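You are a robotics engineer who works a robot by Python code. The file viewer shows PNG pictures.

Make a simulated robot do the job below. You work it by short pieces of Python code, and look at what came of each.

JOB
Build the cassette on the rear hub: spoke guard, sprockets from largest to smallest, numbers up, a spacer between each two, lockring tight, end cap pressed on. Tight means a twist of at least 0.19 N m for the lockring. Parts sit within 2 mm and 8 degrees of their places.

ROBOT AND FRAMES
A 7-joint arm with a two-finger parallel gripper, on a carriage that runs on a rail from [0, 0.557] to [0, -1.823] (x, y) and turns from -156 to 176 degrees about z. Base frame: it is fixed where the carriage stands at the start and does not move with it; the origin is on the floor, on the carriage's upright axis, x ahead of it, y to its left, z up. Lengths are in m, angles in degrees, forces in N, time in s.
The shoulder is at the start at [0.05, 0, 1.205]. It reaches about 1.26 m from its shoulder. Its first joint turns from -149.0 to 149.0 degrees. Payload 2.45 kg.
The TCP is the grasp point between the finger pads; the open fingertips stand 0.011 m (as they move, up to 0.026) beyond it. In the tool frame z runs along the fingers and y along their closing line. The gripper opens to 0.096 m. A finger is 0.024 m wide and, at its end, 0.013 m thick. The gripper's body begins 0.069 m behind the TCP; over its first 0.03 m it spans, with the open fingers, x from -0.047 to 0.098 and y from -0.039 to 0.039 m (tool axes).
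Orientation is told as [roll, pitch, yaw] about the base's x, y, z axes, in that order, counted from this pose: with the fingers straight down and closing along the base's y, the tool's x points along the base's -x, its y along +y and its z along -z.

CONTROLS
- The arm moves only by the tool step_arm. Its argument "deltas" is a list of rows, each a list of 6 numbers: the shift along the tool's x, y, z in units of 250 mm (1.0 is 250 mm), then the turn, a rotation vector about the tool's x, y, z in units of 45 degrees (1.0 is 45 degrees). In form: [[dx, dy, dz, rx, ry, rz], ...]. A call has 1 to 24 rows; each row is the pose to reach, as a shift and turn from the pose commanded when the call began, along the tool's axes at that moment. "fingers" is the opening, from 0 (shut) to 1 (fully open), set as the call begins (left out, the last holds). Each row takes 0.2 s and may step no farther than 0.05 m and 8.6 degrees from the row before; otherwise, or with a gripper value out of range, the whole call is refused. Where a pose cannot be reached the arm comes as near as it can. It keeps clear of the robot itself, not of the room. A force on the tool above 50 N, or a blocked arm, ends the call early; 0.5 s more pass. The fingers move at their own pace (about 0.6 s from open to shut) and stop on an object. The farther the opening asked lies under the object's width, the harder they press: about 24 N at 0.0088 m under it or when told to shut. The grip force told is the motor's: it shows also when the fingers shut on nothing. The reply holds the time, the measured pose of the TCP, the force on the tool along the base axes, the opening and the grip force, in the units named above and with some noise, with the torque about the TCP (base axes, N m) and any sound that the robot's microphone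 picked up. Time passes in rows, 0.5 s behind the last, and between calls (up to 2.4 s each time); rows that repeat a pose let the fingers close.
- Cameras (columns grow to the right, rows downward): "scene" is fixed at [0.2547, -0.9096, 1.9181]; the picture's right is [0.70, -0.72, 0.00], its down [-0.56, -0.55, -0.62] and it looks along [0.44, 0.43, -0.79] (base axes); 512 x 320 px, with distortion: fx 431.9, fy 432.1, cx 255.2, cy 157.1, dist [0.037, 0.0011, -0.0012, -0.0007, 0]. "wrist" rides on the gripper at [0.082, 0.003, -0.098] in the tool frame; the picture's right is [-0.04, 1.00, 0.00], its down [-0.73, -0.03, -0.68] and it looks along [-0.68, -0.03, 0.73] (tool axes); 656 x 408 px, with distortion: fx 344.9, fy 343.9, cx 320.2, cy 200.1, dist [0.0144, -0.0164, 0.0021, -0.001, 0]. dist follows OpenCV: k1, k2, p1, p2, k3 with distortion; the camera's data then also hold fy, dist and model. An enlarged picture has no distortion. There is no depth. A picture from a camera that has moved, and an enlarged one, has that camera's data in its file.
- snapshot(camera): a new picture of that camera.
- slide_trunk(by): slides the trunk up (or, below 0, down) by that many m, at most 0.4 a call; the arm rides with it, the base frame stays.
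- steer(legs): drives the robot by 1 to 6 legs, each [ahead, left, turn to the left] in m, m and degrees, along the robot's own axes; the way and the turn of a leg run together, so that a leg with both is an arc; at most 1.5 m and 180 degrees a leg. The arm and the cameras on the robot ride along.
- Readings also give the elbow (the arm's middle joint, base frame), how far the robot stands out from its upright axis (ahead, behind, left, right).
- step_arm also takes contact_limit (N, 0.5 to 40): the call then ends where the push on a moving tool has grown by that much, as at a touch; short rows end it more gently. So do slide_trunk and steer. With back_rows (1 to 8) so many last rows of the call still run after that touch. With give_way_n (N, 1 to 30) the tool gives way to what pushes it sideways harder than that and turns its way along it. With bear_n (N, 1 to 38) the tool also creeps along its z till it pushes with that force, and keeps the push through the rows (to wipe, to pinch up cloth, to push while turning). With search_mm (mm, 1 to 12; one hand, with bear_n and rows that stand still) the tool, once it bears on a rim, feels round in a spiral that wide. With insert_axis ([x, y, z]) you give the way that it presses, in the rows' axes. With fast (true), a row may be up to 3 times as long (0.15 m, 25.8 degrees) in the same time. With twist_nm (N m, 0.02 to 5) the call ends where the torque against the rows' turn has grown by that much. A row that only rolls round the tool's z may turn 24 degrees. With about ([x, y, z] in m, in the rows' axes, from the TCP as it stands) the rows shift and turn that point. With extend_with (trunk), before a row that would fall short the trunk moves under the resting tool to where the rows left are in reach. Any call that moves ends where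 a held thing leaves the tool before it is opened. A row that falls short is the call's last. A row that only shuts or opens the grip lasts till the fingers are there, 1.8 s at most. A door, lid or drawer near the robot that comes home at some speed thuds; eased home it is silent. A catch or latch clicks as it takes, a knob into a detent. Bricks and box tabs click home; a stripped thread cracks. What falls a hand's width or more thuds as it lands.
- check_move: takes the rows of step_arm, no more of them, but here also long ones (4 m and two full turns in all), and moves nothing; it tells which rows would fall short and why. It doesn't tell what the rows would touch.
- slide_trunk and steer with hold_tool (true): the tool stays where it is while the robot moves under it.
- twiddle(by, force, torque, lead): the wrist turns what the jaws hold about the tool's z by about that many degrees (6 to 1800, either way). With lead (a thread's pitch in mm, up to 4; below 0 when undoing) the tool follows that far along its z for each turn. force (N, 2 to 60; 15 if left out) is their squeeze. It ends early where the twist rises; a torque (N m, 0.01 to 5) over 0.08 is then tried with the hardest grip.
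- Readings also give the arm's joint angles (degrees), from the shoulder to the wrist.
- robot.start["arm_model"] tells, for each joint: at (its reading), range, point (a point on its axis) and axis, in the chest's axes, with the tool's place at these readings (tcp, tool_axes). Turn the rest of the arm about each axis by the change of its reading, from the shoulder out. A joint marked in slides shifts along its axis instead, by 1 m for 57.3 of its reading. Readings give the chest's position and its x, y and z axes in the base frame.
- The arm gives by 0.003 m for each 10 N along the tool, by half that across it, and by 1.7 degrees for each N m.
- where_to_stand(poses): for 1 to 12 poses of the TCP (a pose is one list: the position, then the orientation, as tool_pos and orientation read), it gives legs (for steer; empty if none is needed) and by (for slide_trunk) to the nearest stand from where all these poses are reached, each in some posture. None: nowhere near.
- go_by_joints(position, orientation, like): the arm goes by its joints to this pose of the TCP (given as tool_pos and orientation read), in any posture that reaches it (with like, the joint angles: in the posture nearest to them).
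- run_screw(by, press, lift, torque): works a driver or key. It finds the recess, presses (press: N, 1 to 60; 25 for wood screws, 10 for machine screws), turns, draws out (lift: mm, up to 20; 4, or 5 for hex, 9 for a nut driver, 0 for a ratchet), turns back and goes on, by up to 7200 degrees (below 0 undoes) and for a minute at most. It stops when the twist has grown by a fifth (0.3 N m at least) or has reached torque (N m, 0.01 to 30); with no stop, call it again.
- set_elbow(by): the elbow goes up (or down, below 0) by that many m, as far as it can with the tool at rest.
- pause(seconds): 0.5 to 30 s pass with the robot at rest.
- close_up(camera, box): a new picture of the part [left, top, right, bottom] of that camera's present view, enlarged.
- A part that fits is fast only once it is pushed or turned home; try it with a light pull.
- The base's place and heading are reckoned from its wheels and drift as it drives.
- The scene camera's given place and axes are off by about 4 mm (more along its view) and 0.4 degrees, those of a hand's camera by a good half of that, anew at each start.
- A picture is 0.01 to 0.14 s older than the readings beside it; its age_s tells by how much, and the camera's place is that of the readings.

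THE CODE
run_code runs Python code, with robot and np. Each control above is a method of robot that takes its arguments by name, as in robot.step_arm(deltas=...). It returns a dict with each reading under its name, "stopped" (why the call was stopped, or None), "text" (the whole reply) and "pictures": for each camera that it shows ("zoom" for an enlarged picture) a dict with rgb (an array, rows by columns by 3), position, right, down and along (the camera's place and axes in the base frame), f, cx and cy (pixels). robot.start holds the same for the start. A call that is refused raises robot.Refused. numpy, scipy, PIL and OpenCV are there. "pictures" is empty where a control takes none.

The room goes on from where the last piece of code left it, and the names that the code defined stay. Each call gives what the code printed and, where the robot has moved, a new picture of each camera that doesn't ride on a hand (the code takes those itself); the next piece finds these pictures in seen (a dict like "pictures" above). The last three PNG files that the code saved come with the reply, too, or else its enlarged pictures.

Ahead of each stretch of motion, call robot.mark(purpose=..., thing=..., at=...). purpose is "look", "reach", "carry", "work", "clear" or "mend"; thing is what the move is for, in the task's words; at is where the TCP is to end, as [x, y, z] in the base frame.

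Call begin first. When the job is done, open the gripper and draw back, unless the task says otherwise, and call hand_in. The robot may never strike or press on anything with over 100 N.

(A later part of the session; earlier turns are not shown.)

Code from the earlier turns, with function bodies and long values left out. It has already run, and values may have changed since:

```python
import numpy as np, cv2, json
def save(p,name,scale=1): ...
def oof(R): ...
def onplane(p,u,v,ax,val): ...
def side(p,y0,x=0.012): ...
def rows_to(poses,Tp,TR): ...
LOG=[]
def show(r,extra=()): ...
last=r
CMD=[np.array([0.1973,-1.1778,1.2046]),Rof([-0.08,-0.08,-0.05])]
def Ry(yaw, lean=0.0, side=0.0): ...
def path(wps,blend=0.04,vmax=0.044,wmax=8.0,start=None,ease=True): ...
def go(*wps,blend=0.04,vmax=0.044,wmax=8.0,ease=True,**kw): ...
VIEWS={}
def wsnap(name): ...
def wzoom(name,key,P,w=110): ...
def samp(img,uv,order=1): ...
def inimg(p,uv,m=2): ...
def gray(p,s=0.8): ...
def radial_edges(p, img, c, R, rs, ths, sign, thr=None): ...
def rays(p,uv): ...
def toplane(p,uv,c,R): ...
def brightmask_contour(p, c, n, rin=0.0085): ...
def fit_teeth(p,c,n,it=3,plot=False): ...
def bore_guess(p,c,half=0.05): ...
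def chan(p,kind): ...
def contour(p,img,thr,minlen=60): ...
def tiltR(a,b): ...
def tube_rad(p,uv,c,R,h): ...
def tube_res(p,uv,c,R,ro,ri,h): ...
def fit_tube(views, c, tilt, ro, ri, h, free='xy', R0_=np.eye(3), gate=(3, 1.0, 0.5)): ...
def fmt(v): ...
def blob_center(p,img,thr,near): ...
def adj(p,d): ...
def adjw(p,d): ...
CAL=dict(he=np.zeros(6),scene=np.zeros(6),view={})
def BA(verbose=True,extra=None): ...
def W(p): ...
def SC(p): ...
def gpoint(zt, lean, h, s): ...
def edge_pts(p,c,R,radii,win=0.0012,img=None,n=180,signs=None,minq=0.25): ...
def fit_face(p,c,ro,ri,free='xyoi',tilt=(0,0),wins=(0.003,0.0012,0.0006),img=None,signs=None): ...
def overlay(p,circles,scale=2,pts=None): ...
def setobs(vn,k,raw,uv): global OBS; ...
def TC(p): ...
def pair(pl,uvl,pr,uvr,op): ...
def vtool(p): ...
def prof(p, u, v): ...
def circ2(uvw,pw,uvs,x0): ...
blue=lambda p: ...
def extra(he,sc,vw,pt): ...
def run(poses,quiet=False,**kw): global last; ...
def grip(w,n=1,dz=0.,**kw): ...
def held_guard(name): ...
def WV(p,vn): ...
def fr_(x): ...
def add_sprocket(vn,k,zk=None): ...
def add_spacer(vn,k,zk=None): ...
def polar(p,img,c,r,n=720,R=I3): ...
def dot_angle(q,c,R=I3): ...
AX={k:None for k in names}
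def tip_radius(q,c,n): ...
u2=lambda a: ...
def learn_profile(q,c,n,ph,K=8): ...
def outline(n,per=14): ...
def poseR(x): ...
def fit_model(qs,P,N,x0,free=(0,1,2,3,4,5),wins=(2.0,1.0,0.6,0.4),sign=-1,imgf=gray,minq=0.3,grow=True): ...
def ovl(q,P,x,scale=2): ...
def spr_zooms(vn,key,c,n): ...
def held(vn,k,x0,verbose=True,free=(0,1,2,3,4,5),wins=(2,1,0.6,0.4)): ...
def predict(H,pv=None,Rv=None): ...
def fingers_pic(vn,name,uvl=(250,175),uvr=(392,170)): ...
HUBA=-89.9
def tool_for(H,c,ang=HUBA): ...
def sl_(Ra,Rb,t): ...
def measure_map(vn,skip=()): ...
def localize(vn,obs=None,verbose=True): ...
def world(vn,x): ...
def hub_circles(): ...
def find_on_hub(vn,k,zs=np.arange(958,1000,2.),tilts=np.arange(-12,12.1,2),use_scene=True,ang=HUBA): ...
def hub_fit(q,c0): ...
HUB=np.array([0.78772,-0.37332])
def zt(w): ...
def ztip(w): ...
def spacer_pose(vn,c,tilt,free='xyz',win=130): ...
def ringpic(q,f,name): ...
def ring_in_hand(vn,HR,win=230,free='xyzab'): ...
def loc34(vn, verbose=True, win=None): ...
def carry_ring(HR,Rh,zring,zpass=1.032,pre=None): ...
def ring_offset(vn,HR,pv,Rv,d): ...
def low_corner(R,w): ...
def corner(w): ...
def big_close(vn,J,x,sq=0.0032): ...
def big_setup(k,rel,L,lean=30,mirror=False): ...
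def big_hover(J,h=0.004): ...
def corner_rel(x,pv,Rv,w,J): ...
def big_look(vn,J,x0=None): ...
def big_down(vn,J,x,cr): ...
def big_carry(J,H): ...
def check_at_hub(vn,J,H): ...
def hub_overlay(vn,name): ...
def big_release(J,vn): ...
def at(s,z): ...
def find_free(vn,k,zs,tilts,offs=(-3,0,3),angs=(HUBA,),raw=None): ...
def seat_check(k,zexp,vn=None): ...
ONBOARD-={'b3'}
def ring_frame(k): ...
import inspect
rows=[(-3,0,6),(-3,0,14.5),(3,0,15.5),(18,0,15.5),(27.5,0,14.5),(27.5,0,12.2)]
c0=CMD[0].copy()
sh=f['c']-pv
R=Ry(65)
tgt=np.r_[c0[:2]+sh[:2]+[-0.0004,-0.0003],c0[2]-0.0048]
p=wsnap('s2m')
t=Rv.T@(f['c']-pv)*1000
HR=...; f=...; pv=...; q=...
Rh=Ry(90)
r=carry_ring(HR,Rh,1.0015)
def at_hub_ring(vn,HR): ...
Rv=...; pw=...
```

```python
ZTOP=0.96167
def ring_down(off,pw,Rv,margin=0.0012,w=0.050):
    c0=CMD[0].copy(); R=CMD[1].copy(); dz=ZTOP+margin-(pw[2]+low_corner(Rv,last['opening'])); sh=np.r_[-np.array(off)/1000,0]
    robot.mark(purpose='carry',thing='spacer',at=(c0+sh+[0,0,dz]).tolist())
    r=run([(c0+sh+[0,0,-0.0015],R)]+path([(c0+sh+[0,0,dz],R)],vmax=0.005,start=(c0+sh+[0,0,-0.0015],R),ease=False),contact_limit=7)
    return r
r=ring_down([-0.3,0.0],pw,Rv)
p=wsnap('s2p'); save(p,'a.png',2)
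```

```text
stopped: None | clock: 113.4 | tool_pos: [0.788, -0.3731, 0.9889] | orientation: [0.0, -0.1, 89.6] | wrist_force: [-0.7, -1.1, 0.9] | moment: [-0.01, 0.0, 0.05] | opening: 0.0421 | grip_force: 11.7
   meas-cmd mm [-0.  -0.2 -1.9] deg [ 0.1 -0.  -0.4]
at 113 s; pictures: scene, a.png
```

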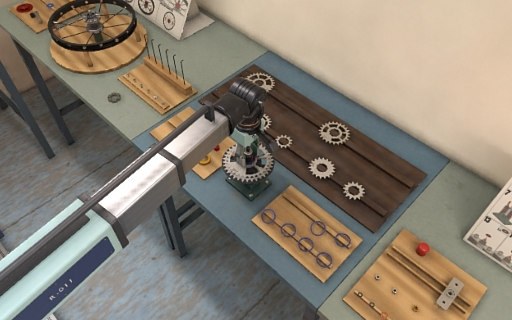

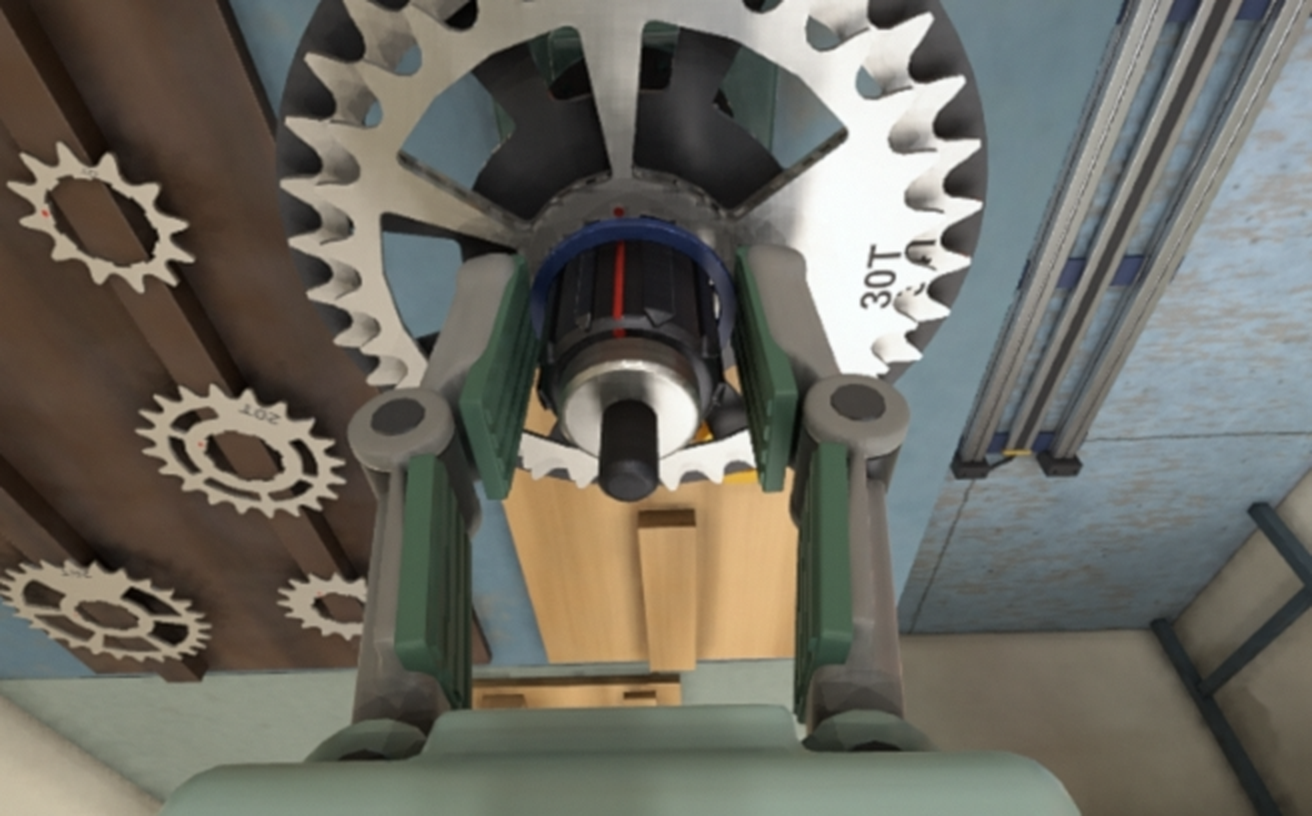

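```python
robot.mark(purpose='clear',thing='spacer',at=(CMD[0]+[0,0,0.07]).tolist())
r=grip(0.052)
def ring_seat(vn,zexp):
    p=wsnap(vn); d,i=loc34(vn); raw=wzoom(vn,'ring',np.r_[HUB,zexp],200); q=WV(raw,vn); uv=contour(q,chan(q,'blue'),6)
    f=fit_tube([(q,uv)],np.r_[HUB,zexp],(0,0),0.02087,0.01767,0.00195,free='z',gate=(2,1,0.5)); print('ring seat',fmt(f)); ringpic(q,f,'a.png'); return f
f=ring_seat('s2q',0.9641)
for i,l in enumerate(LOG[14:56]):
    r_=l['r']; print(i+14,r_['clock'],r_['opening'],r_['grip_force'],r_['tool_pos'],r_['orientation'],r_['wrist_force'],(r_['stopped'] or '')[:20])
```

```text
stopped: None | clock: 114.2 | tool_pos: [0.788, -0.3731, 0.9888] | orientation: [0.0, -0.1, 89.6] | wrist_force: [-0.4, 0.5, 0.4] | moment: [-0.05, -0.02, -0.02] | opening: 0.052 | grip_force: 0.1
   meas-cmd mm [-0.  -0.2 -2. ] deg [ 0.1 -0.  -0.4]
   TEXT ['mean force: [-0.07, 0.02, 0.1]']
s2q loc34 [-1.06  0.64 -0.18] yaw 0.11 {'e': 0.071, 'n': 263, 'of': 476, 'grow': 0.17}
ring seat x=787.72 y=-373.32 z=963.50 a=0.00 b=0.00 o=20.87 i=17.67 h=1.95 e=0.33 n=556
14 32.5 0.0596 0.4 [1.0703, -0.2631, 0.8957] [0.2, 29.9, -101.3] [-0.2, -0.4, 0.5] stopped in row 7: th
15 33.1 0.0596 0.3 [1.0685, -0.2652, 0.8963] [0.2, 29.9, -101.3] [0.2, 0.2, 2.0] 
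16 33.6 0.0525 5.4 [1.0696, -0.267, 0.8964] [0.5, 29.9, -101.0] [1.1, -0.9, 3.1] 
17 34.8 0.0525 5.1 [1.0704, -0.2649, 0.9034] [0.1, 29.9, -101.3] [0.5, -0.3, -1.6] 
18 38.2 0.0525 5.7 [0.7563, -0.3418, 1.0492] [0.0, 30.0, -135.9] [0.0, 0.4, -1.4] 
19 39.9 0.0525 5.3 [0.7553, -0.3431, 1.028] [0.0, 30.0, -135.9] [-1.3, -1.3, -1.4] 
20 40.3 0.0525 5.2 [0.7555, -0.3428, 1.0279] [0.1, 30.0, -135.9] [-0.2, -0.7, 0.6] 
21 40.7 0.0525 5.6 [0.7573, -0.3414, 1.0268] [0.1, 29.9, -135.9] [0.0, -0.8, -1.8] 
22 41.5 0.0558 0.1 [0.7571, -0.341, 1.0272] [0.0, 29.9, -135.9] [-1.4, 1.6, 0.0] 
23 42.7 0.056 0.0 [0.7813, -0.3262, 1.0265] [0.1, 29.9, -135.9] [0.4, 0.0, -0.1] 
24 44.2 0.056 0.0 [0.7807, -0.3264, 1.0161] [0.1, 29.9, -135.8] [-0.9, -0.6, 0.7] 
25 46.8 0.0508 0.1 [0.8244, -0.5133, 0.9007] [0.2, 25.2, -89.8] [0.5, -0.1, 1.2] 
26 47.8 0.0508 0.0 [0.823, -0.5144, 0.894] [0.2, 25.1, -89.8] [-0.2, -0.3, -0.5] 
27 48.7 0.0419 11.9 [0.8226, -0.516, 0.8926] [0.2, 25.2, -89.8] [-1.0, -0.4, 0.2] 
28 51.1 0.0419 12.0 [0.787, -0.3774, 1.0227] [-0.1, 24.9, -94.9] [-0.3, -0.4, -0.4] 
29 53.0 0.0419 12.2 [0.7888, -0.3773, 0.9995] [-0.2, 25.0, -94.9] [-1.3, 1.4, -1.0] stopped in row 7: th
30 54.1 0.0419 11.7 [0.7877, -0.3774, 0.9861] [-0.1, 25.0, -95.0] [-0.8, 0.0, 0.8] 
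31 54.8 0.0558 0.0 [0.7877, -0.3774, 0.9861] [-0.1, 25.0, -94.9] [0.0, 0.3, 0.6] 
32 57.9 0.0513 0.1 [1.0736, -0.6033, 0.9046] [-0.1, 29.9, -106.4] [-1.0, 0.0, -0.2] 
33 59.6 0.0513 0.0 [1.0751, -0.6033, 0.8965] [0.0, 29.9, -106.4] [-0.1, -0.4, 0.8] stopped in row 4: th
34 60.0 0.0513 0.0 [1.074, -0.604, 0.8965] [-0.1, 29.9, -106.4] [0.3, 0.5, 0.4] 
35 60.5 0.0452 7.5 [1.0754, -0.6025, 0.8973] [0.2, 30.0, -106.2] [0.4, 0.3, 3.9] 
36 61.7 0.0412 0.1 [1.074, -0.6034, 0.901] [-0.2, 30.0, -106.3] [-0.6, -1.0, 0.7] stopped in row 3: th
37 63.8 0.0511 0.0 [1.0939, -0.5792, 0.9021] [0.4, 30.1, -155.0] [-0.1, 0.8, 0.3] 
38 64.7 0.0511 0.0 [1.0914, -0.5789, 0.8974] [0.2, 30.2, -154.9] [0.8, 0.7, 1.4] 
39 65.5 0.0447 5.0 [1.0913, -0.5801, 0.8974] [0.5, 30.2, -154.8] [0.2, -2.0, 4.1] 
40 66.7 0.0447 4.0 [1.0923, -0.5775, 0.9047] [0.0, 30.0, -155.1] [0.7, 0.0, -1.0] 
41 70.6 0.0447 4.0 [0.7487, -0.3662, 1.0472] [0.7, 30.2, -104.9] [0.0, -0.1, -0.5] 
42 72.1 0.0447 4.5 [0.7473, -0.3698, 1.03] [0.6, 30.1, -104.9] [0.0, -0.2, 0.2] 
43 72.5 0.0447 4.9 [0.7489, -0.3681, 1.0271] [0.6, 30.1, -104.9] [-0.6, -0.4, -0.4] 
44 72.8 0.0447 4.6 [0.7489, -0.368, 1.0271] [0.7, 30.1, -104.9] [-0.8, -0.7, 0.4] 
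45 73.6 0.0481 0.1 [0.747, -0.3669, 1.028] [0.3, 30.4, -104.8] [-2.0, 0.4, -0.6] 
46 74.8 0.0484 0.0 [0.7393, -0.384, 1.0313] [0.3, 30.3, -104.7] [-1.1, -0.8, -0.3] 
47 76.8 0.0484 0.1 [0.737, -0.39, 1.0182] [0.3, 30.3, -104.7] [-0.4, 1.0, 1.0] 
48 79.2 0.0444 0.1 [0.7868, -0.3722, 1.0362] [-0.1, -0.1, -139.1] [-0.8, -0.4, -0.8] 
49 81.5 0.0444 0.1 [0.7891, -0.3725, 1.0207] [-0.1, -0.1, -139.0] [-0.8, 0.7, 0.2] 
50 82.9 0.0444 0.1 [0.7919, -0.3755, 1.0189] [-0.1, -0.1, -139.0] [-1.1, 0.9, 1.8] 
51 84.3 0.0341 0.2 [0.7915, -0.3749, 1.0205] [0.0, 0.0, -139.1] [-0.7, 1.2, 3.3] stopped in row 4: th
52 86.3 0.044 0.0 [0.7899, -0.3749, 1.0187] [0.2, 0.0, -153.0] [-0.9, 0.4, 0.8] 
53 91.3 0.051 0.0 [0.8019, -0.556, 0.8991] [0.0, 0.0, -0.1] [-0.9, 0.6, 0.1] 
54 92.7 0.0477 0.1 [0.7945, -0.5197, 0.8888] [0.0, 0.0, -0.1] [-0.1, 0.1, 0.4] 
55 93.7 0.0477 0.2 [0.7935, -0.518, 0.8848] [0.0, 0.0, -0.1] [-1.0, -0.2, -0.1]
at 114 s; pictures: scene, a.png
```

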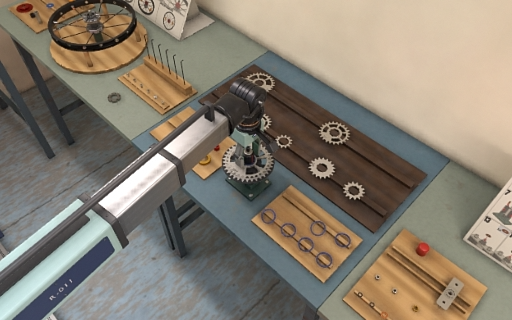

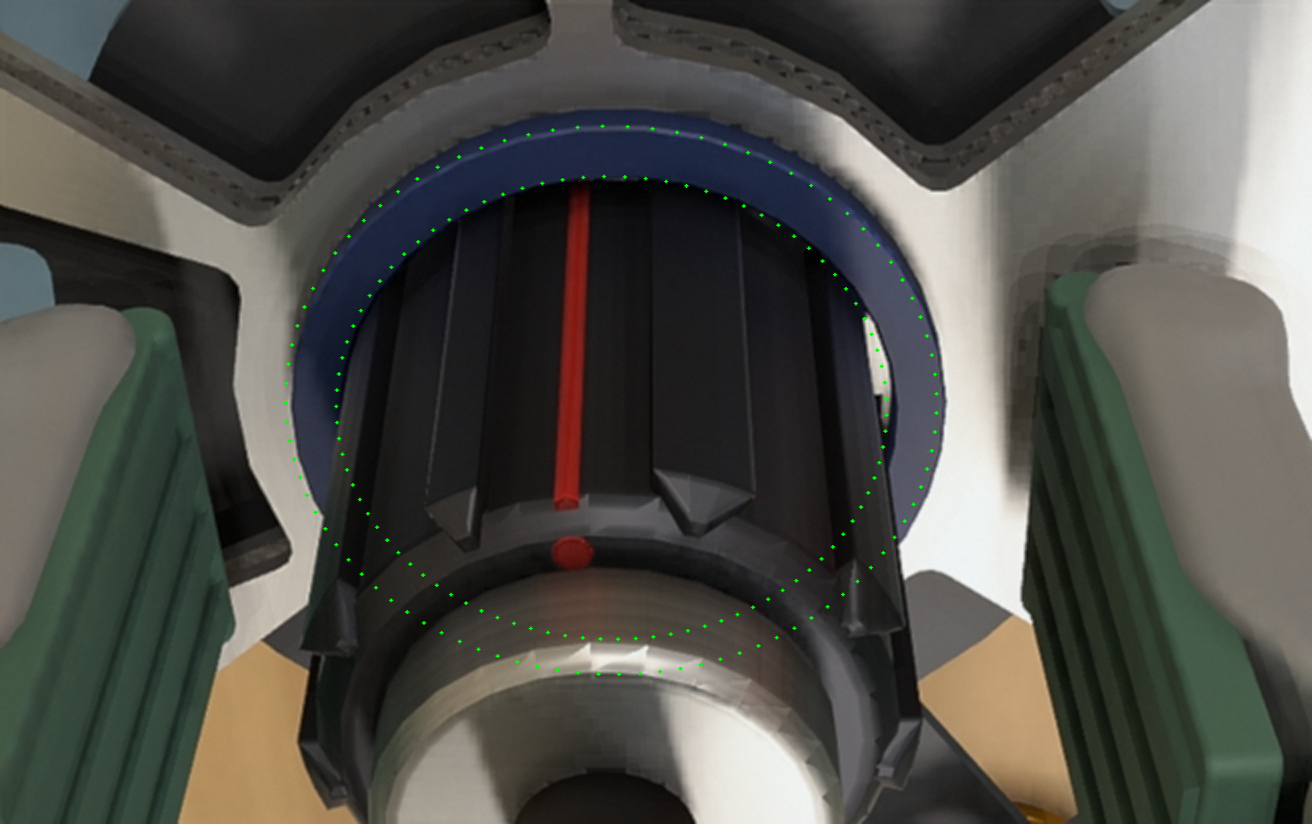

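```python
J=big_setup('A',255,-1.5,mirror=True); J['w0']=0.0445
hv=big_hover(J,0.005); c0=CMD[0].copy(); R0_=CMD[1].copy(); print(J,hv,oof(J['R']))
wps=[(np.r_[c0[:2],1.066],R0_),(np.r_[0.45*c0[:2]+0.55*hv[:2],1.02],sl_(R0_,J['R'],0.65)),(hv+[0,0,0.03],J['R']),(hv,J['R'])]
t=robot.check_move(deltas=rows_to(wps+[(hv-[0,0,0.008],J['R'])],*CMD))['text']; print(t)
```

```text
{'k': 'A', 'n': 26, 'al': np.float64(244.97463457537924), 'R': array([[ 0.7847, -0.423 ,  0.4531],
       [-0.3663, -0.9061, -0.2115],
       [ 0.5   ,  0.    , -0.866 ]]), 'midr': np.float64(0.03604251571872282), 'w0': 0.0445, 'w': np.float64(0.03688503143744564), 'L': -1.5, 's': -1, 'lat': array([ 0.9061, -0.423 ,  0.    ])} [ 1.0944 -0.1345  0.9042] [  0.      30.     154.9746]
every row is in reach
at 114 s; pictures: scene
```

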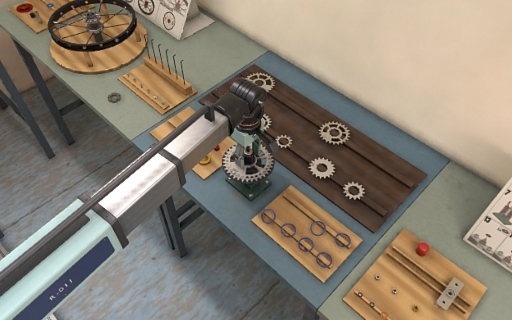

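```python
robot.mark(purpose='reach',thing='26T sprocket',at=(hv-[0,0,0.007]).tolist())
r=go(*wps,blend=[0.018,0.08,0.025],fingers=0.0455/0.096)
x,cr,H=big_look('a1',J)
q=W(VIEWS['a1']['zooms']['A']); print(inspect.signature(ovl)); print('dot',dot_angle(q,x[:3]/1000))
save(VIEWS['a1'],'a.png',2)
```

```text
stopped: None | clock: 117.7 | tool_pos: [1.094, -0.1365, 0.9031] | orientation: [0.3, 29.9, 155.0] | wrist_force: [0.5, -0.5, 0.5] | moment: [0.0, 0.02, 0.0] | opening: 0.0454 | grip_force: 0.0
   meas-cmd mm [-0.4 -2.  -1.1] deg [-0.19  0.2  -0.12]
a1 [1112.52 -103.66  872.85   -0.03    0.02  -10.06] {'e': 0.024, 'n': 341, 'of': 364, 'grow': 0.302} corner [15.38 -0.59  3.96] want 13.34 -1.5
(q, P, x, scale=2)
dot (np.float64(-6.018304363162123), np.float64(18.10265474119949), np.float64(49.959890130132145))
at 118 s; pictures: scene, a.png
```

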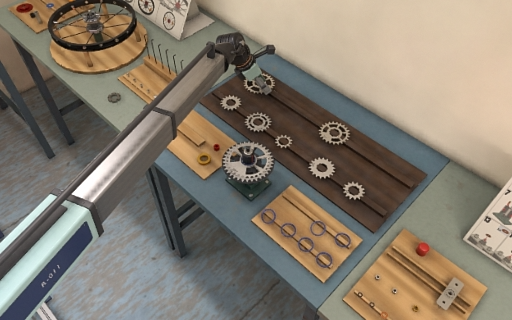

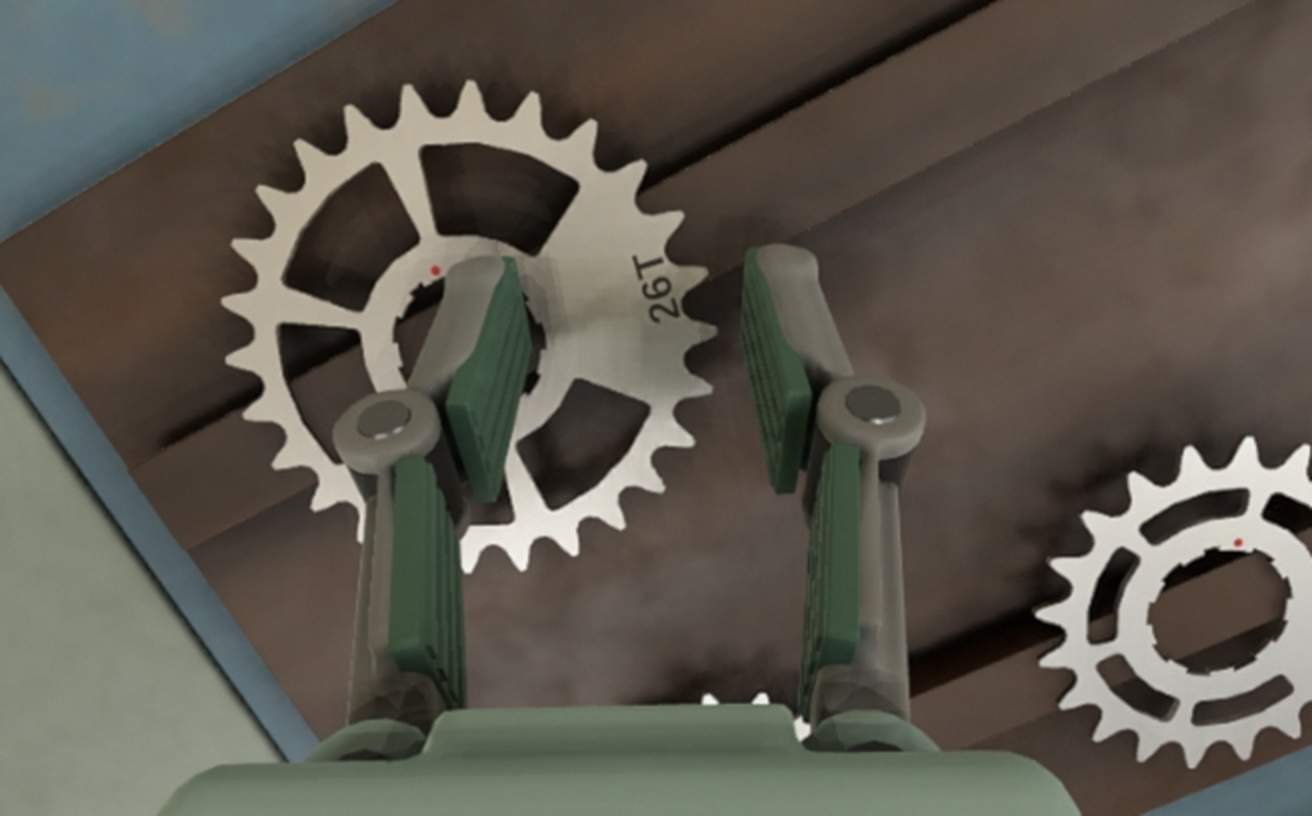

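```python
cr2=cr.copy(); cr2[0]-=0.6
x,cr,H=big_down('a2',J,x,cr2)
fingers_pic('a2','a.png')
```

```text
stopped: stopped in row 3: the force on the tool changed by as much as was asked; the commanded pose now lies on the row's line, as far along as the tool got | clock: 119.1 | tool_pos: [1.0944, -0.1339, 0.8987] | orientation: [0.2, 29.9, 155.0] | wrist_force: [0.3, 0.0, 0.4] | moment: [0.02, -0.02, -0.02] | opening: 0.0454 | grip_force: 0.0
   meas-cmd mm [ 0.5 -1.2  0. ] deg [-0.11  0.16 -0.07]
a2 [1112.28 -103.35  872.25   -0.07    0.1   -10.09] {'e': 0.019, 'n': 341, 'of': 364, 'grow': 0.311} corner [13.94 -1.16 -1.12] want 13.34 -1.5
at 119 s; pictures: scene, a.png
```

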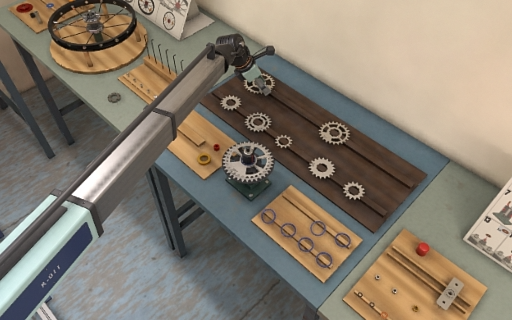

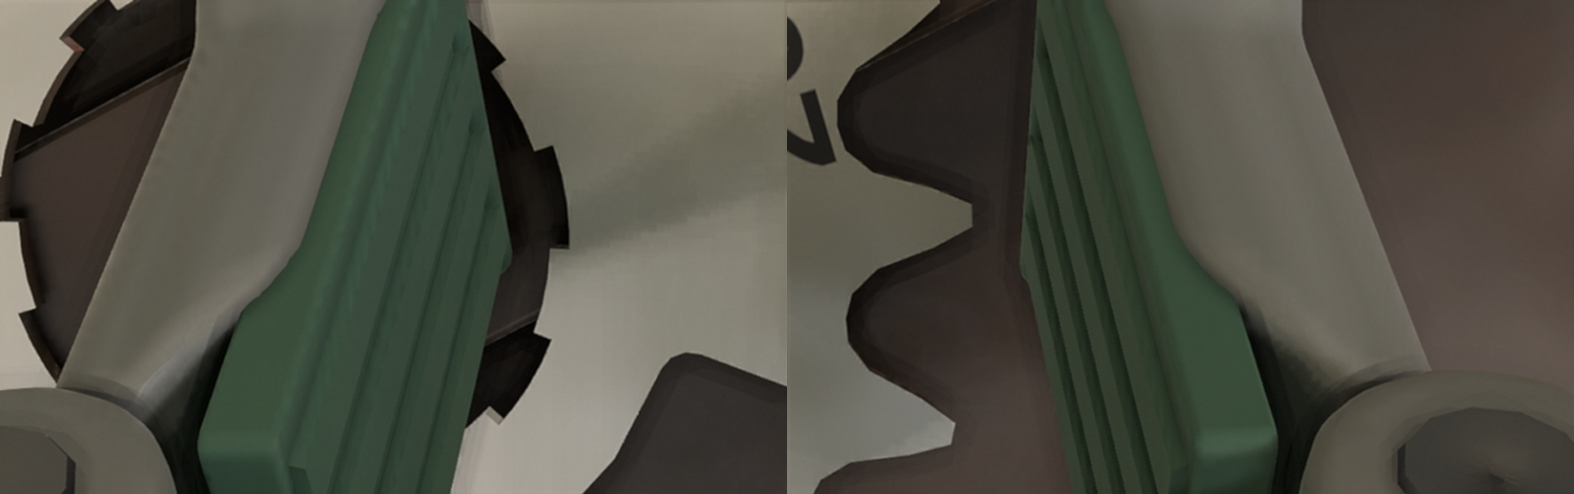

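```python
x,cr,H=big_close('a3',J,x,sq=0.0028)
if last['grip_force']>3:
    robot.mark(purpose='carry',thing='26T sprocket',at=[*HUB,1.03])
    r=go((CMD[0]+[0,0,0.009],J['R']),vmax=0.006)
    x,H,pv,Rv=held('a4','A',predict(H)); print(corner_rel(x,pv,Rv,last['opening'],J).round(2))
    save(VIEWS['a4'],'a.png',2)
```

```text
stopped: None | clock: 119.7 | tool_pos: [1.0947, -0.1337, 0.8985] | orientation: [-0.1, 30.0, 154.8] | wrist_force: [-0.1, 0.7, 2.1] | moment: [0.07, -0.02, 0.03] | opening: 0.0365 | grip_force: 4.6
   meas-cmd mm [ 0.9 -1.  -0.4] deg [ 0.08 -0.04 -0.12]
a3 [1113.27 -102.61  872.23   -0.01   -0.01   -9.72] {'e': 0.026, 'n': 334, 'of': 364, 'grow': 0.297} corner [17.91 -0.36 -1.1 ] want 17.79 -1.5
stopped: None | clock: 120.8 | tool_pos: [1.0944, -0.1351, 0.9054] | orientation: [0.1, 30.0, 154.8] | wrist_force: [0.4, -0.1, -0.9] | moment: [0.01, 0.01, 0.02] | opening: 0.0365 | grip_force: 4.4
   meas-cmd mm [ 0.6 -2.4 -2.5] deg [-0.08  0.04 -0.22]
a4 view-cmd [ 2.53 -2.66 -1.55] pose [1114.31 -104.01  880.32    0.62    0.13   -9.65] {'e': 0.055, 'n': 290, 'of': 364, 'grow': 0.26} tool [-10.46 -36.04  23.94]
[17.79 -0.38 -1.51]
at 121 s; pictures: scene, a.png
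```

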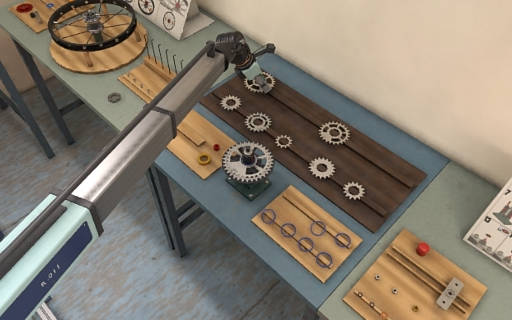

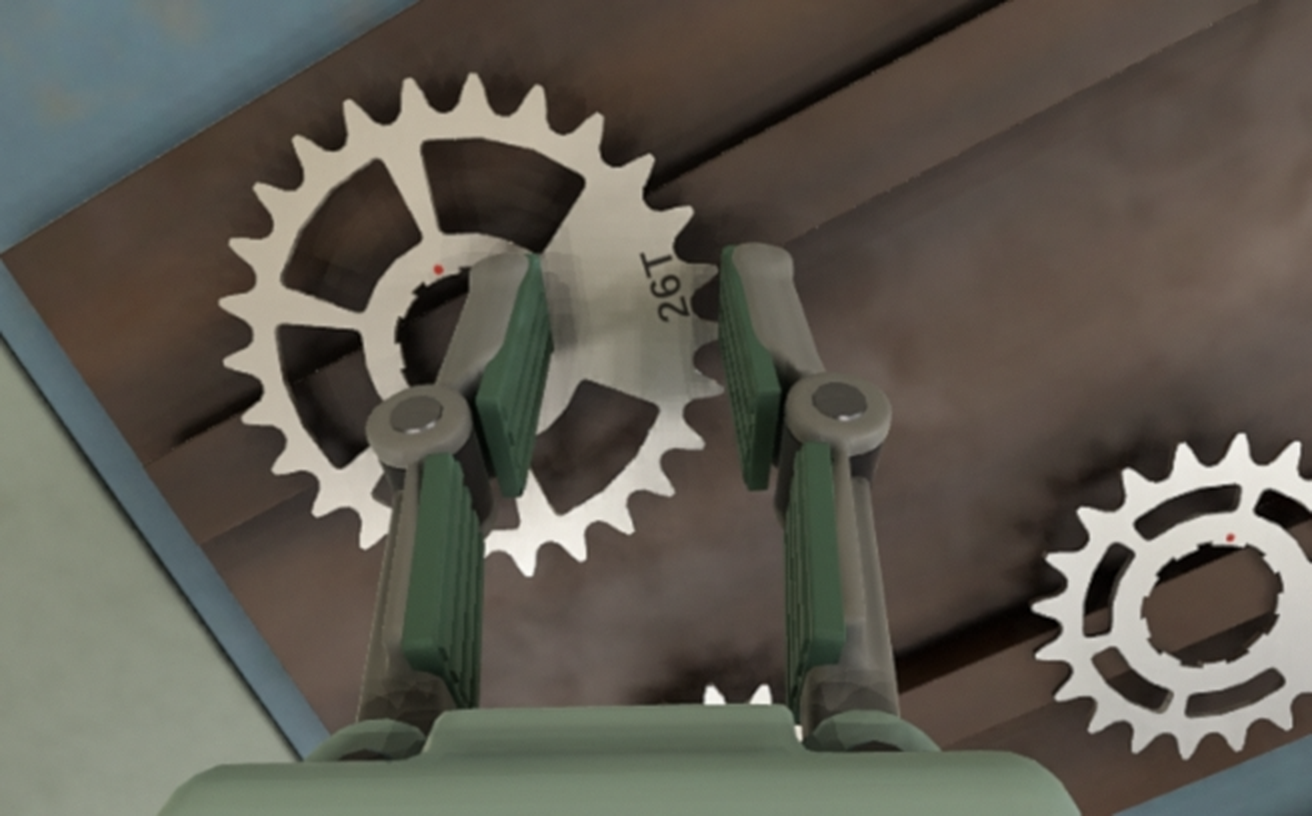

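```python
ONBOARD.discard('A')
Rh=big_carry(J,H)
if not last['stopped']:
    xw,o,H2=check_at_hub('a5',J,H)
    dl=CAL['view']['a5'].copy()
    d,i=loc34('a5'); x_=predict(H2,*vtool(VIEWS['a5'])); print('by 34T',(x_[:3]+d[:3]).round(2),(x_[:2]+d[:2]-HUB*1000).round(2),x_[3:].round(2))
    hub_overlay('a5','b.png'); save(VIEWS['a5'],'a.png',2)
```

```text
[ 0.7541 -0.3608  1.0493] [ 0.6572 30.3861 74.8608]
every row is in reach
stopped: None | clock: 125.0 | tool_pos: [0.7551, -0.3599, 1.0492] | orientation: [0.3, 30.3, 74.4] | wrist_force: [0.2, -0.5, 0.0] | moment: [0.03, 0.02, -0.01] | opening: 0.0365 | grip_force: 4.8
   meas-cmd mm [ 1.   0.9 -0.1] deg [ 0.   -0.32 -0.28]
a5 view-cmd [-1.06 -1.22 -1.9 ] pose [ 786.82 -374.72 1021.02   -0.14    0.38  -90.26] {'e': 0.052, 'n': 238, 'of': 364, 'grow': 0.262} tool [-10.66 -36.11  24.15]
a5 loc [ 0.54  0.66  0.99  0.   -0.05  0.05] ['G', 'H', 'lock'] max res mm 0.05
  held [ 787.47 -374.01 1022.05   -0.13    0.33  -90.21] offset [-0.25 -0.69] scene [-0.3  -0.19] 0.05 276 364
  radial 0.15 lateral 0.49
a5 loc34 [0.5  0.85 1.11] yaw 0.14 {'e': 0.054, 'n': 256, 'of': 476, 'grow': 0.233}
by 34T [ 787.32 -373.87 1022.13] [-0.4  -0.55] [ -0.14   0.38 -90.26]
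at 125 s; pictures: scene, b.png, a.png
```

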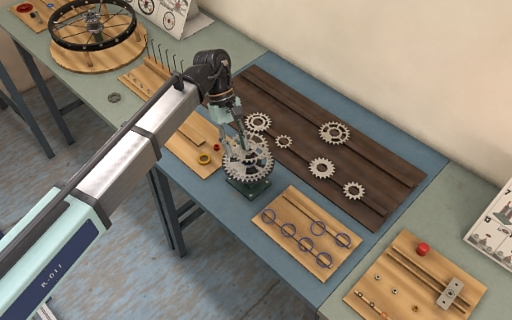

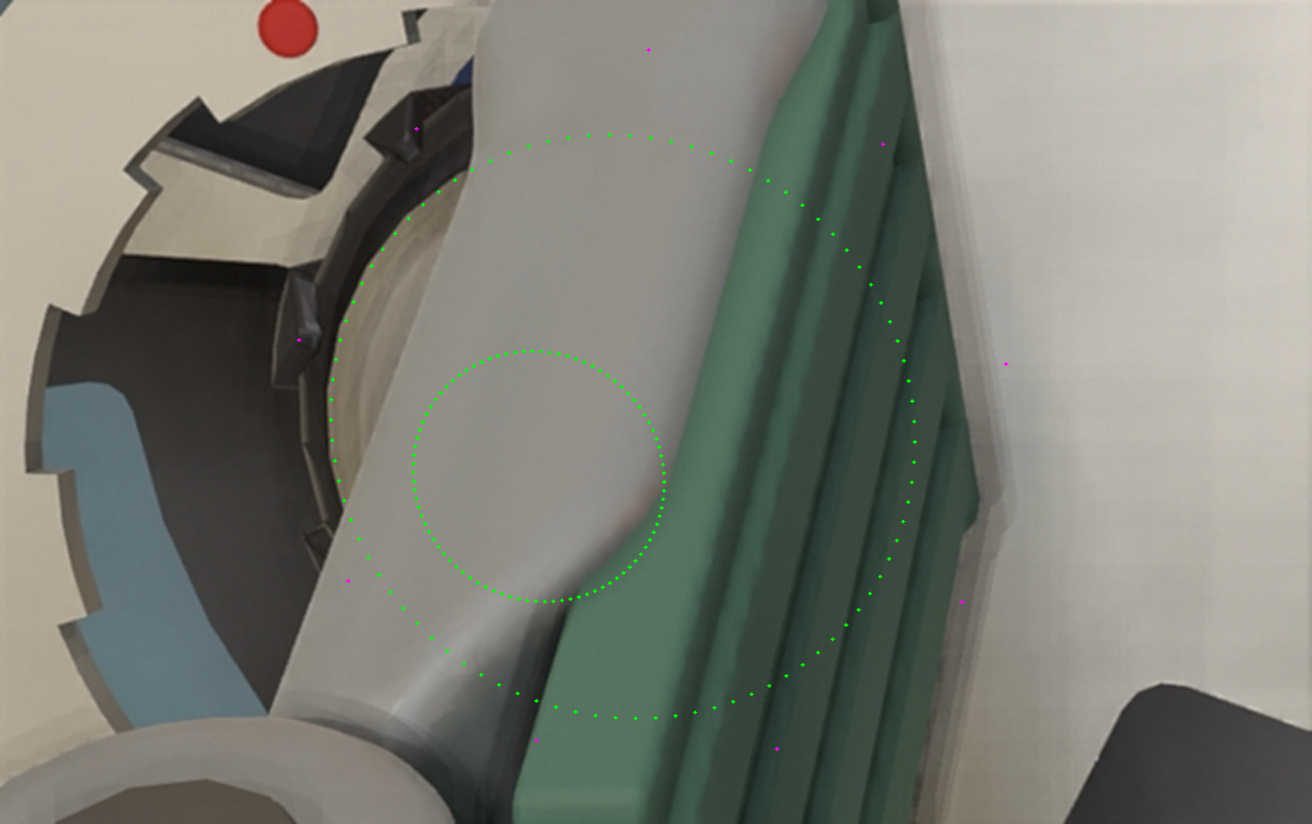

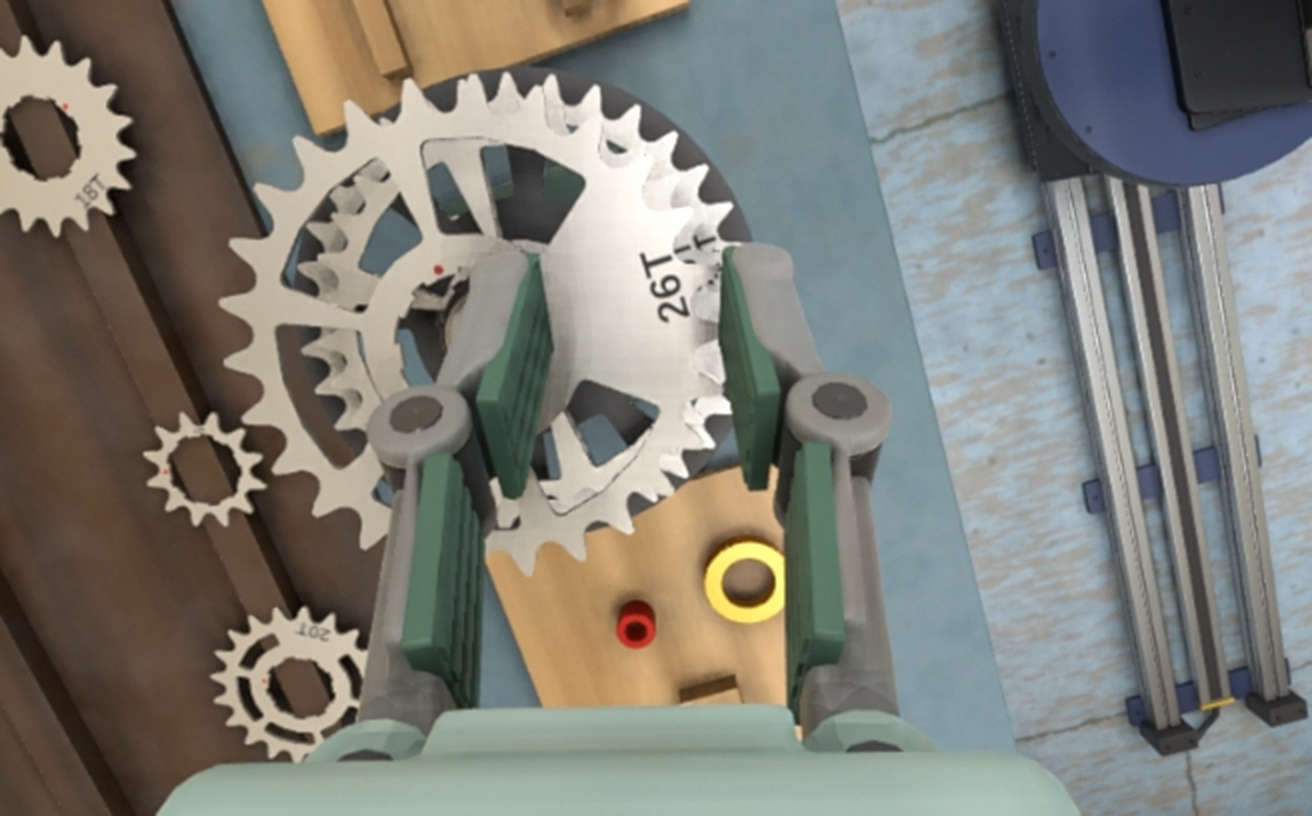

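```python
ah=J['al']+HUBA-AX['A']; lat=u2(ah-90*J['s']); rad=u2(ah)
r=go((CMD[0]+rad*0.0001-lat*0.0002+[0,0,-0.0172],CMD[1]),vmax=0.005,ease=False,contact_limit=3)
def check_big(vn,J,H):
    xw,o,H2=check_at_hub(vn,J,H)
    d,i=loc34(vn); x_=predict(H2,*vtool(VIEWS[vn])); o3=x_[:2]+d[:2]-HUB*1000
    ah=J['al']+HUBA-AX[J['k']]; lat=u2(ah-90*J['s']); rad=u2(ah)
    print('by 34T',(x_[:3]+d[:3]).round(2),o3.round(2),x_[3:].round(2),'radial',round(o3@rad[:2],2),'lateral',round(o3@lat[:2],2)); return xw,o,o3,H2
xw,o,o3,H2=check_big('a6',J,H2); hub_overlay('a6','b.png')
```

```text
stopped: None | clock: 126.3 | tool_pos: [0.7533, -0.3614, 1.031] | orientation: [0.3, 30.4, 74.4] | wrist_force: [0.3, 0.5, -0.2] | moment: [0.0, 0.01, 0.0] | opening: 0.0365 | grip_force: 4.8
   meas-cmd mm [-0.7 -0.8 -1.1] deg [-0.1  -0.29 -0.28]
a6 view-cmd [-0.01 -0.67 -0.72] pose [ 787.91 -373.95 1004.9    -0.24    0.31  -90.19] {'e': 0.048, 'n': 246, 'of': 364, 'grow': 0.273} tool [-10.76 -36.14  24.27]
a6 loc [-0.92 -0.43 -0.08 -0.01  0.04 -0.01] ['G', 'lock'] max res mm 0.04
  held [ 786.89 -374.41 1004.79   -0.25    0.35  -90.21] offset [-0.83 -1.09] scene [-0.83 -0.92] 0.061 268 364
  radial 0.54 lateral 1.19
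a6 loc34 [-1.28 -0.61  0.03] yaw 0.08 {'e': 0.042, 'n': 251, 'of': 476, 'grow': 0.255}
by 34T [ 786.62 -374.56 1004.93] [-1.1  -1.24] [ -0.24   0.31 -90.19] radial 0.74 lateral 1.48
at 126 s; pictures: scene, b.png
```

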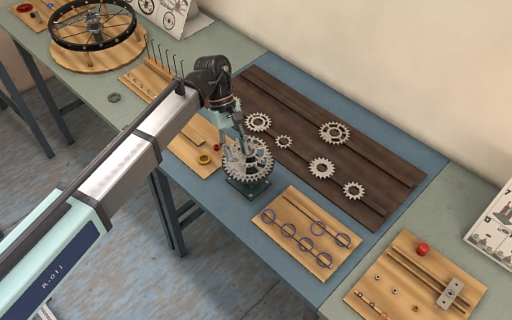

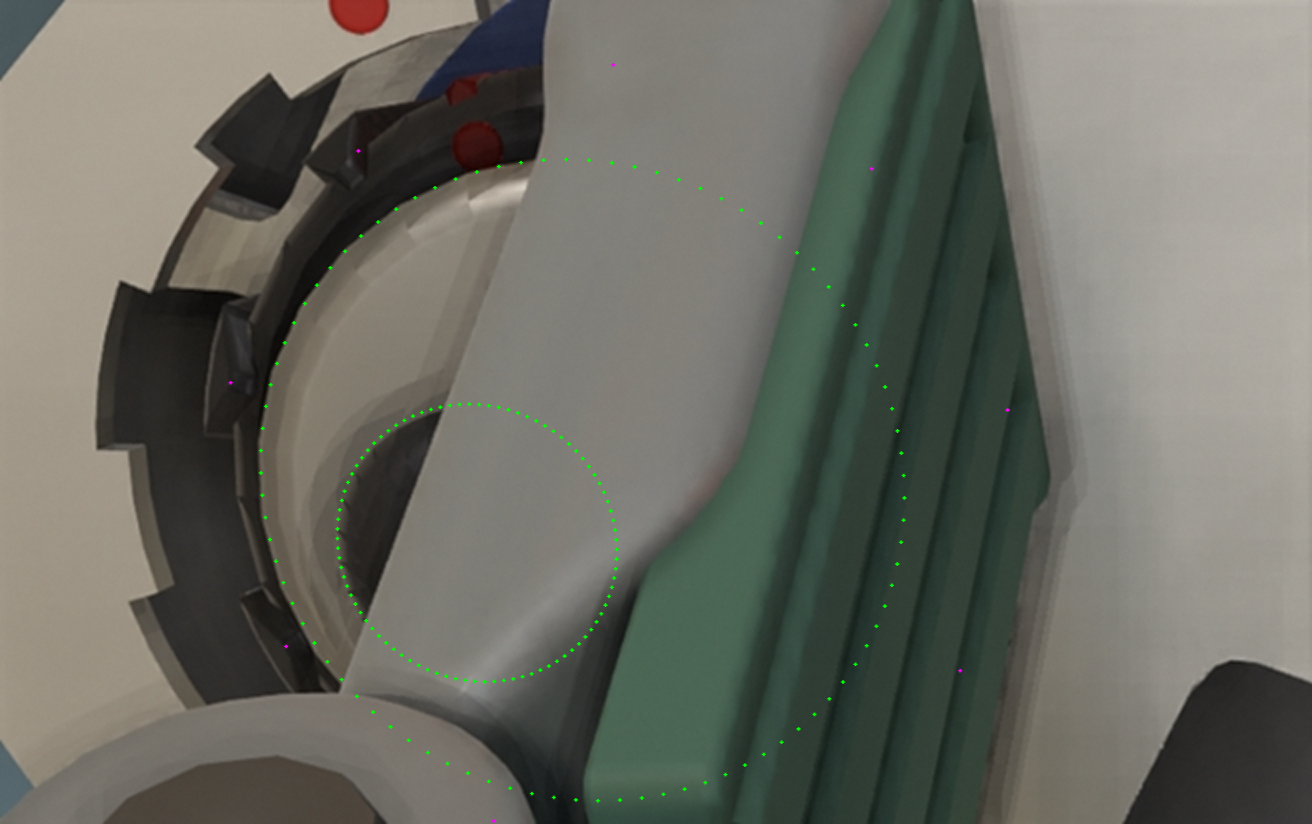

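```python
r=run([(CMD[0]-rad*0.0004-lat*0.0011+[0,0,-0.0001],CMD[1].copy())])
xw,o,o3,H2=check_big('a7',J,H2); hub_overlay('a7','b.png')
```

```text
stopped: None | clock: 126.9 | tool_pos: [0.7535, -0.3598, 1.03] | orientation: [0.3, 30.3, 74.4] | wrist_force: [-1.0, 0.8, -0.6] | moment: [0.03, 0.02, 0.0] | opening: 0.0365 | grip_force: 4.3
   meas-cmd mm [-1.2 -0.2 -2. ] deg [ 0.   -0.32 -0.28]
a7 view-cmd [-0.85 -1.25 -0.42] pose [ 787.73 -373.54 1005.09   -0.24    0.34  -90.22] {'e': 0.046, 'n': 248, 'of': 364, 'grow': 0.273} tool [-10.77 -36.15  24.25]
a7 loc [ 0.47  0.24 -0.6   0.   -0.01  0.  ] ['G', 'lock'] max res mm 0.04
  held [ 788.22 -373.29 1004.5    -0.24    0.33  -90.22] offset [0.5  0.03] scene [0.42 0.22] 0.057 276 364
  radial -0.41 lateral -0.24
a7 loc34 [ 0.31  0.2  -0.6 ] yaw 0.1 {'e': 0.048, 'n': 259, 'of': 476, 'grow': 0.234}
by 34T [ 788.04 -373.34 1004.49] [ 0.32 -0.02] [ -0.24   0.34 -90.22] radial -0.31 lateral -0.06
at 127 s; pictures: scene, b.png
```

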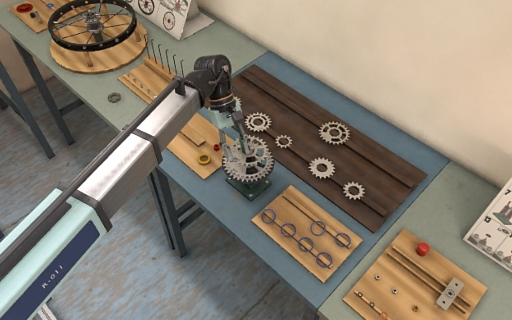

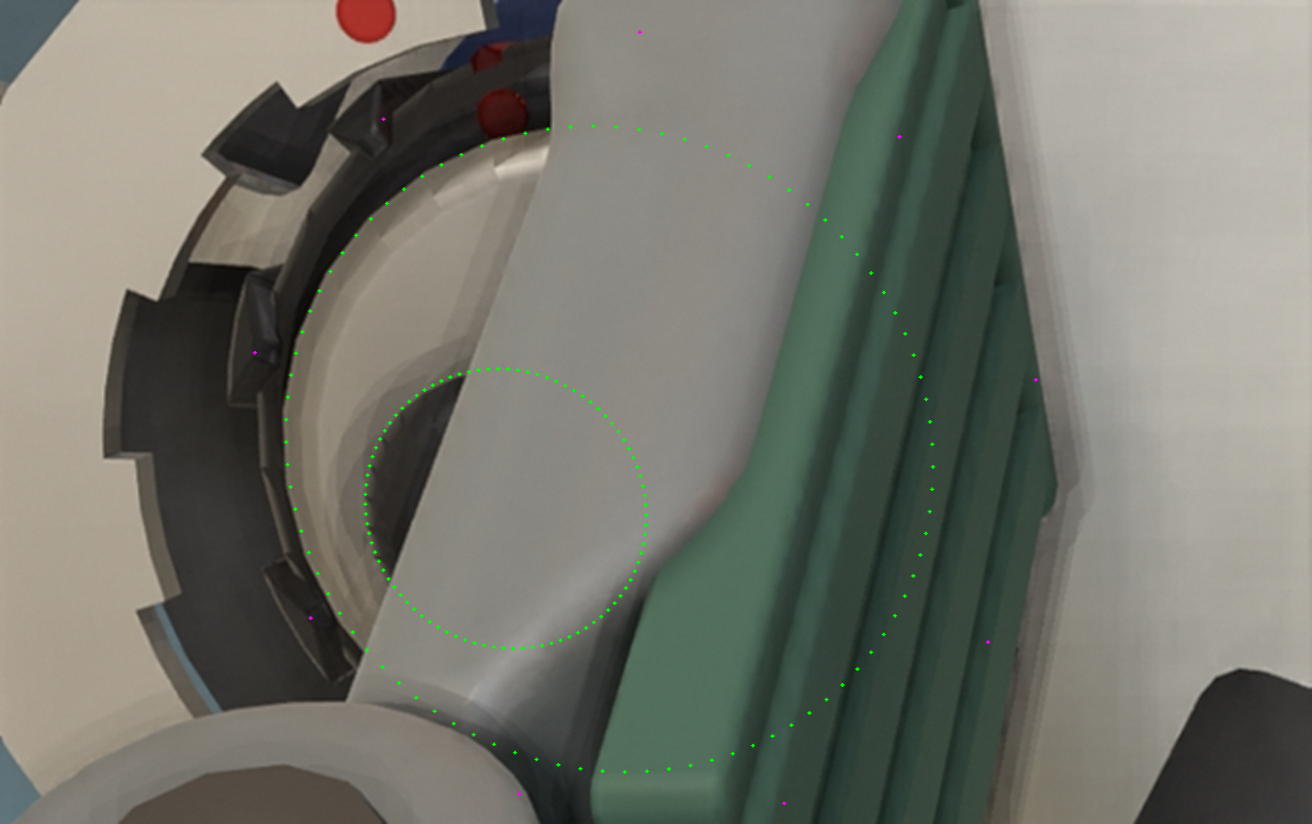

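```python
r=run([(CMD[0]+rad*0.0005+lat*0.0003+[0,0,0.0],CMD[1].copy())])
xw,o,o3,H2=check_big('a8',J,H2); hub_overlay('a8','b.png')
```

```text
stopped: None | clock: 127.1 | tool_pos: [0.7534, -0.3599, 1.0299] | orientation: [0.3, 30.3, 74.4] | wrist_force: [-0.2, 0.1, -1.0] | moment: [0.01, 0.0, -0.01] | opening: 0.0365 | grip_force: 4.4
   meas-cmd mm [-0.7 -0.1 -2.1] deg [ 0.   -0.32 -0.28]
a8 view-cmd [-0.39 -1.19 -0.52] pose [ 787.64 -373.64 1005.06   -0.1     0.44  -90.21] {'e': 0.047, 'n': 248, 'of': 364, 'grow': 0.26} tool [-10.74 -36.16  24.19]
a8 loc [ 0.47  0.26 -0.58  0.   -0.01  0.01] ['G', 'lock'] max res mm 0.04
  held [ 788.13 -373.37 1004.49   -0.1     0.43  -90.2 ] offset [ 0.41 -0.05] scene [0.32 0.1 ] 0.053 276 364
  radial -0.35 lateral -0.12
a8 loc34 [ 0.32  0.21 -0.7 ] yaw 0.11 {'e': 0.057, 'n': 260, 'of': 476, 'grow': 0.219}
by 34T [ 787.96 -373.42 1004.36] [ 0.24 -0.1 ] [ -0.1    0.44 -90.21] radial -0.26 lateral 0.04
at 127 s; pictures: scene, b.png
```

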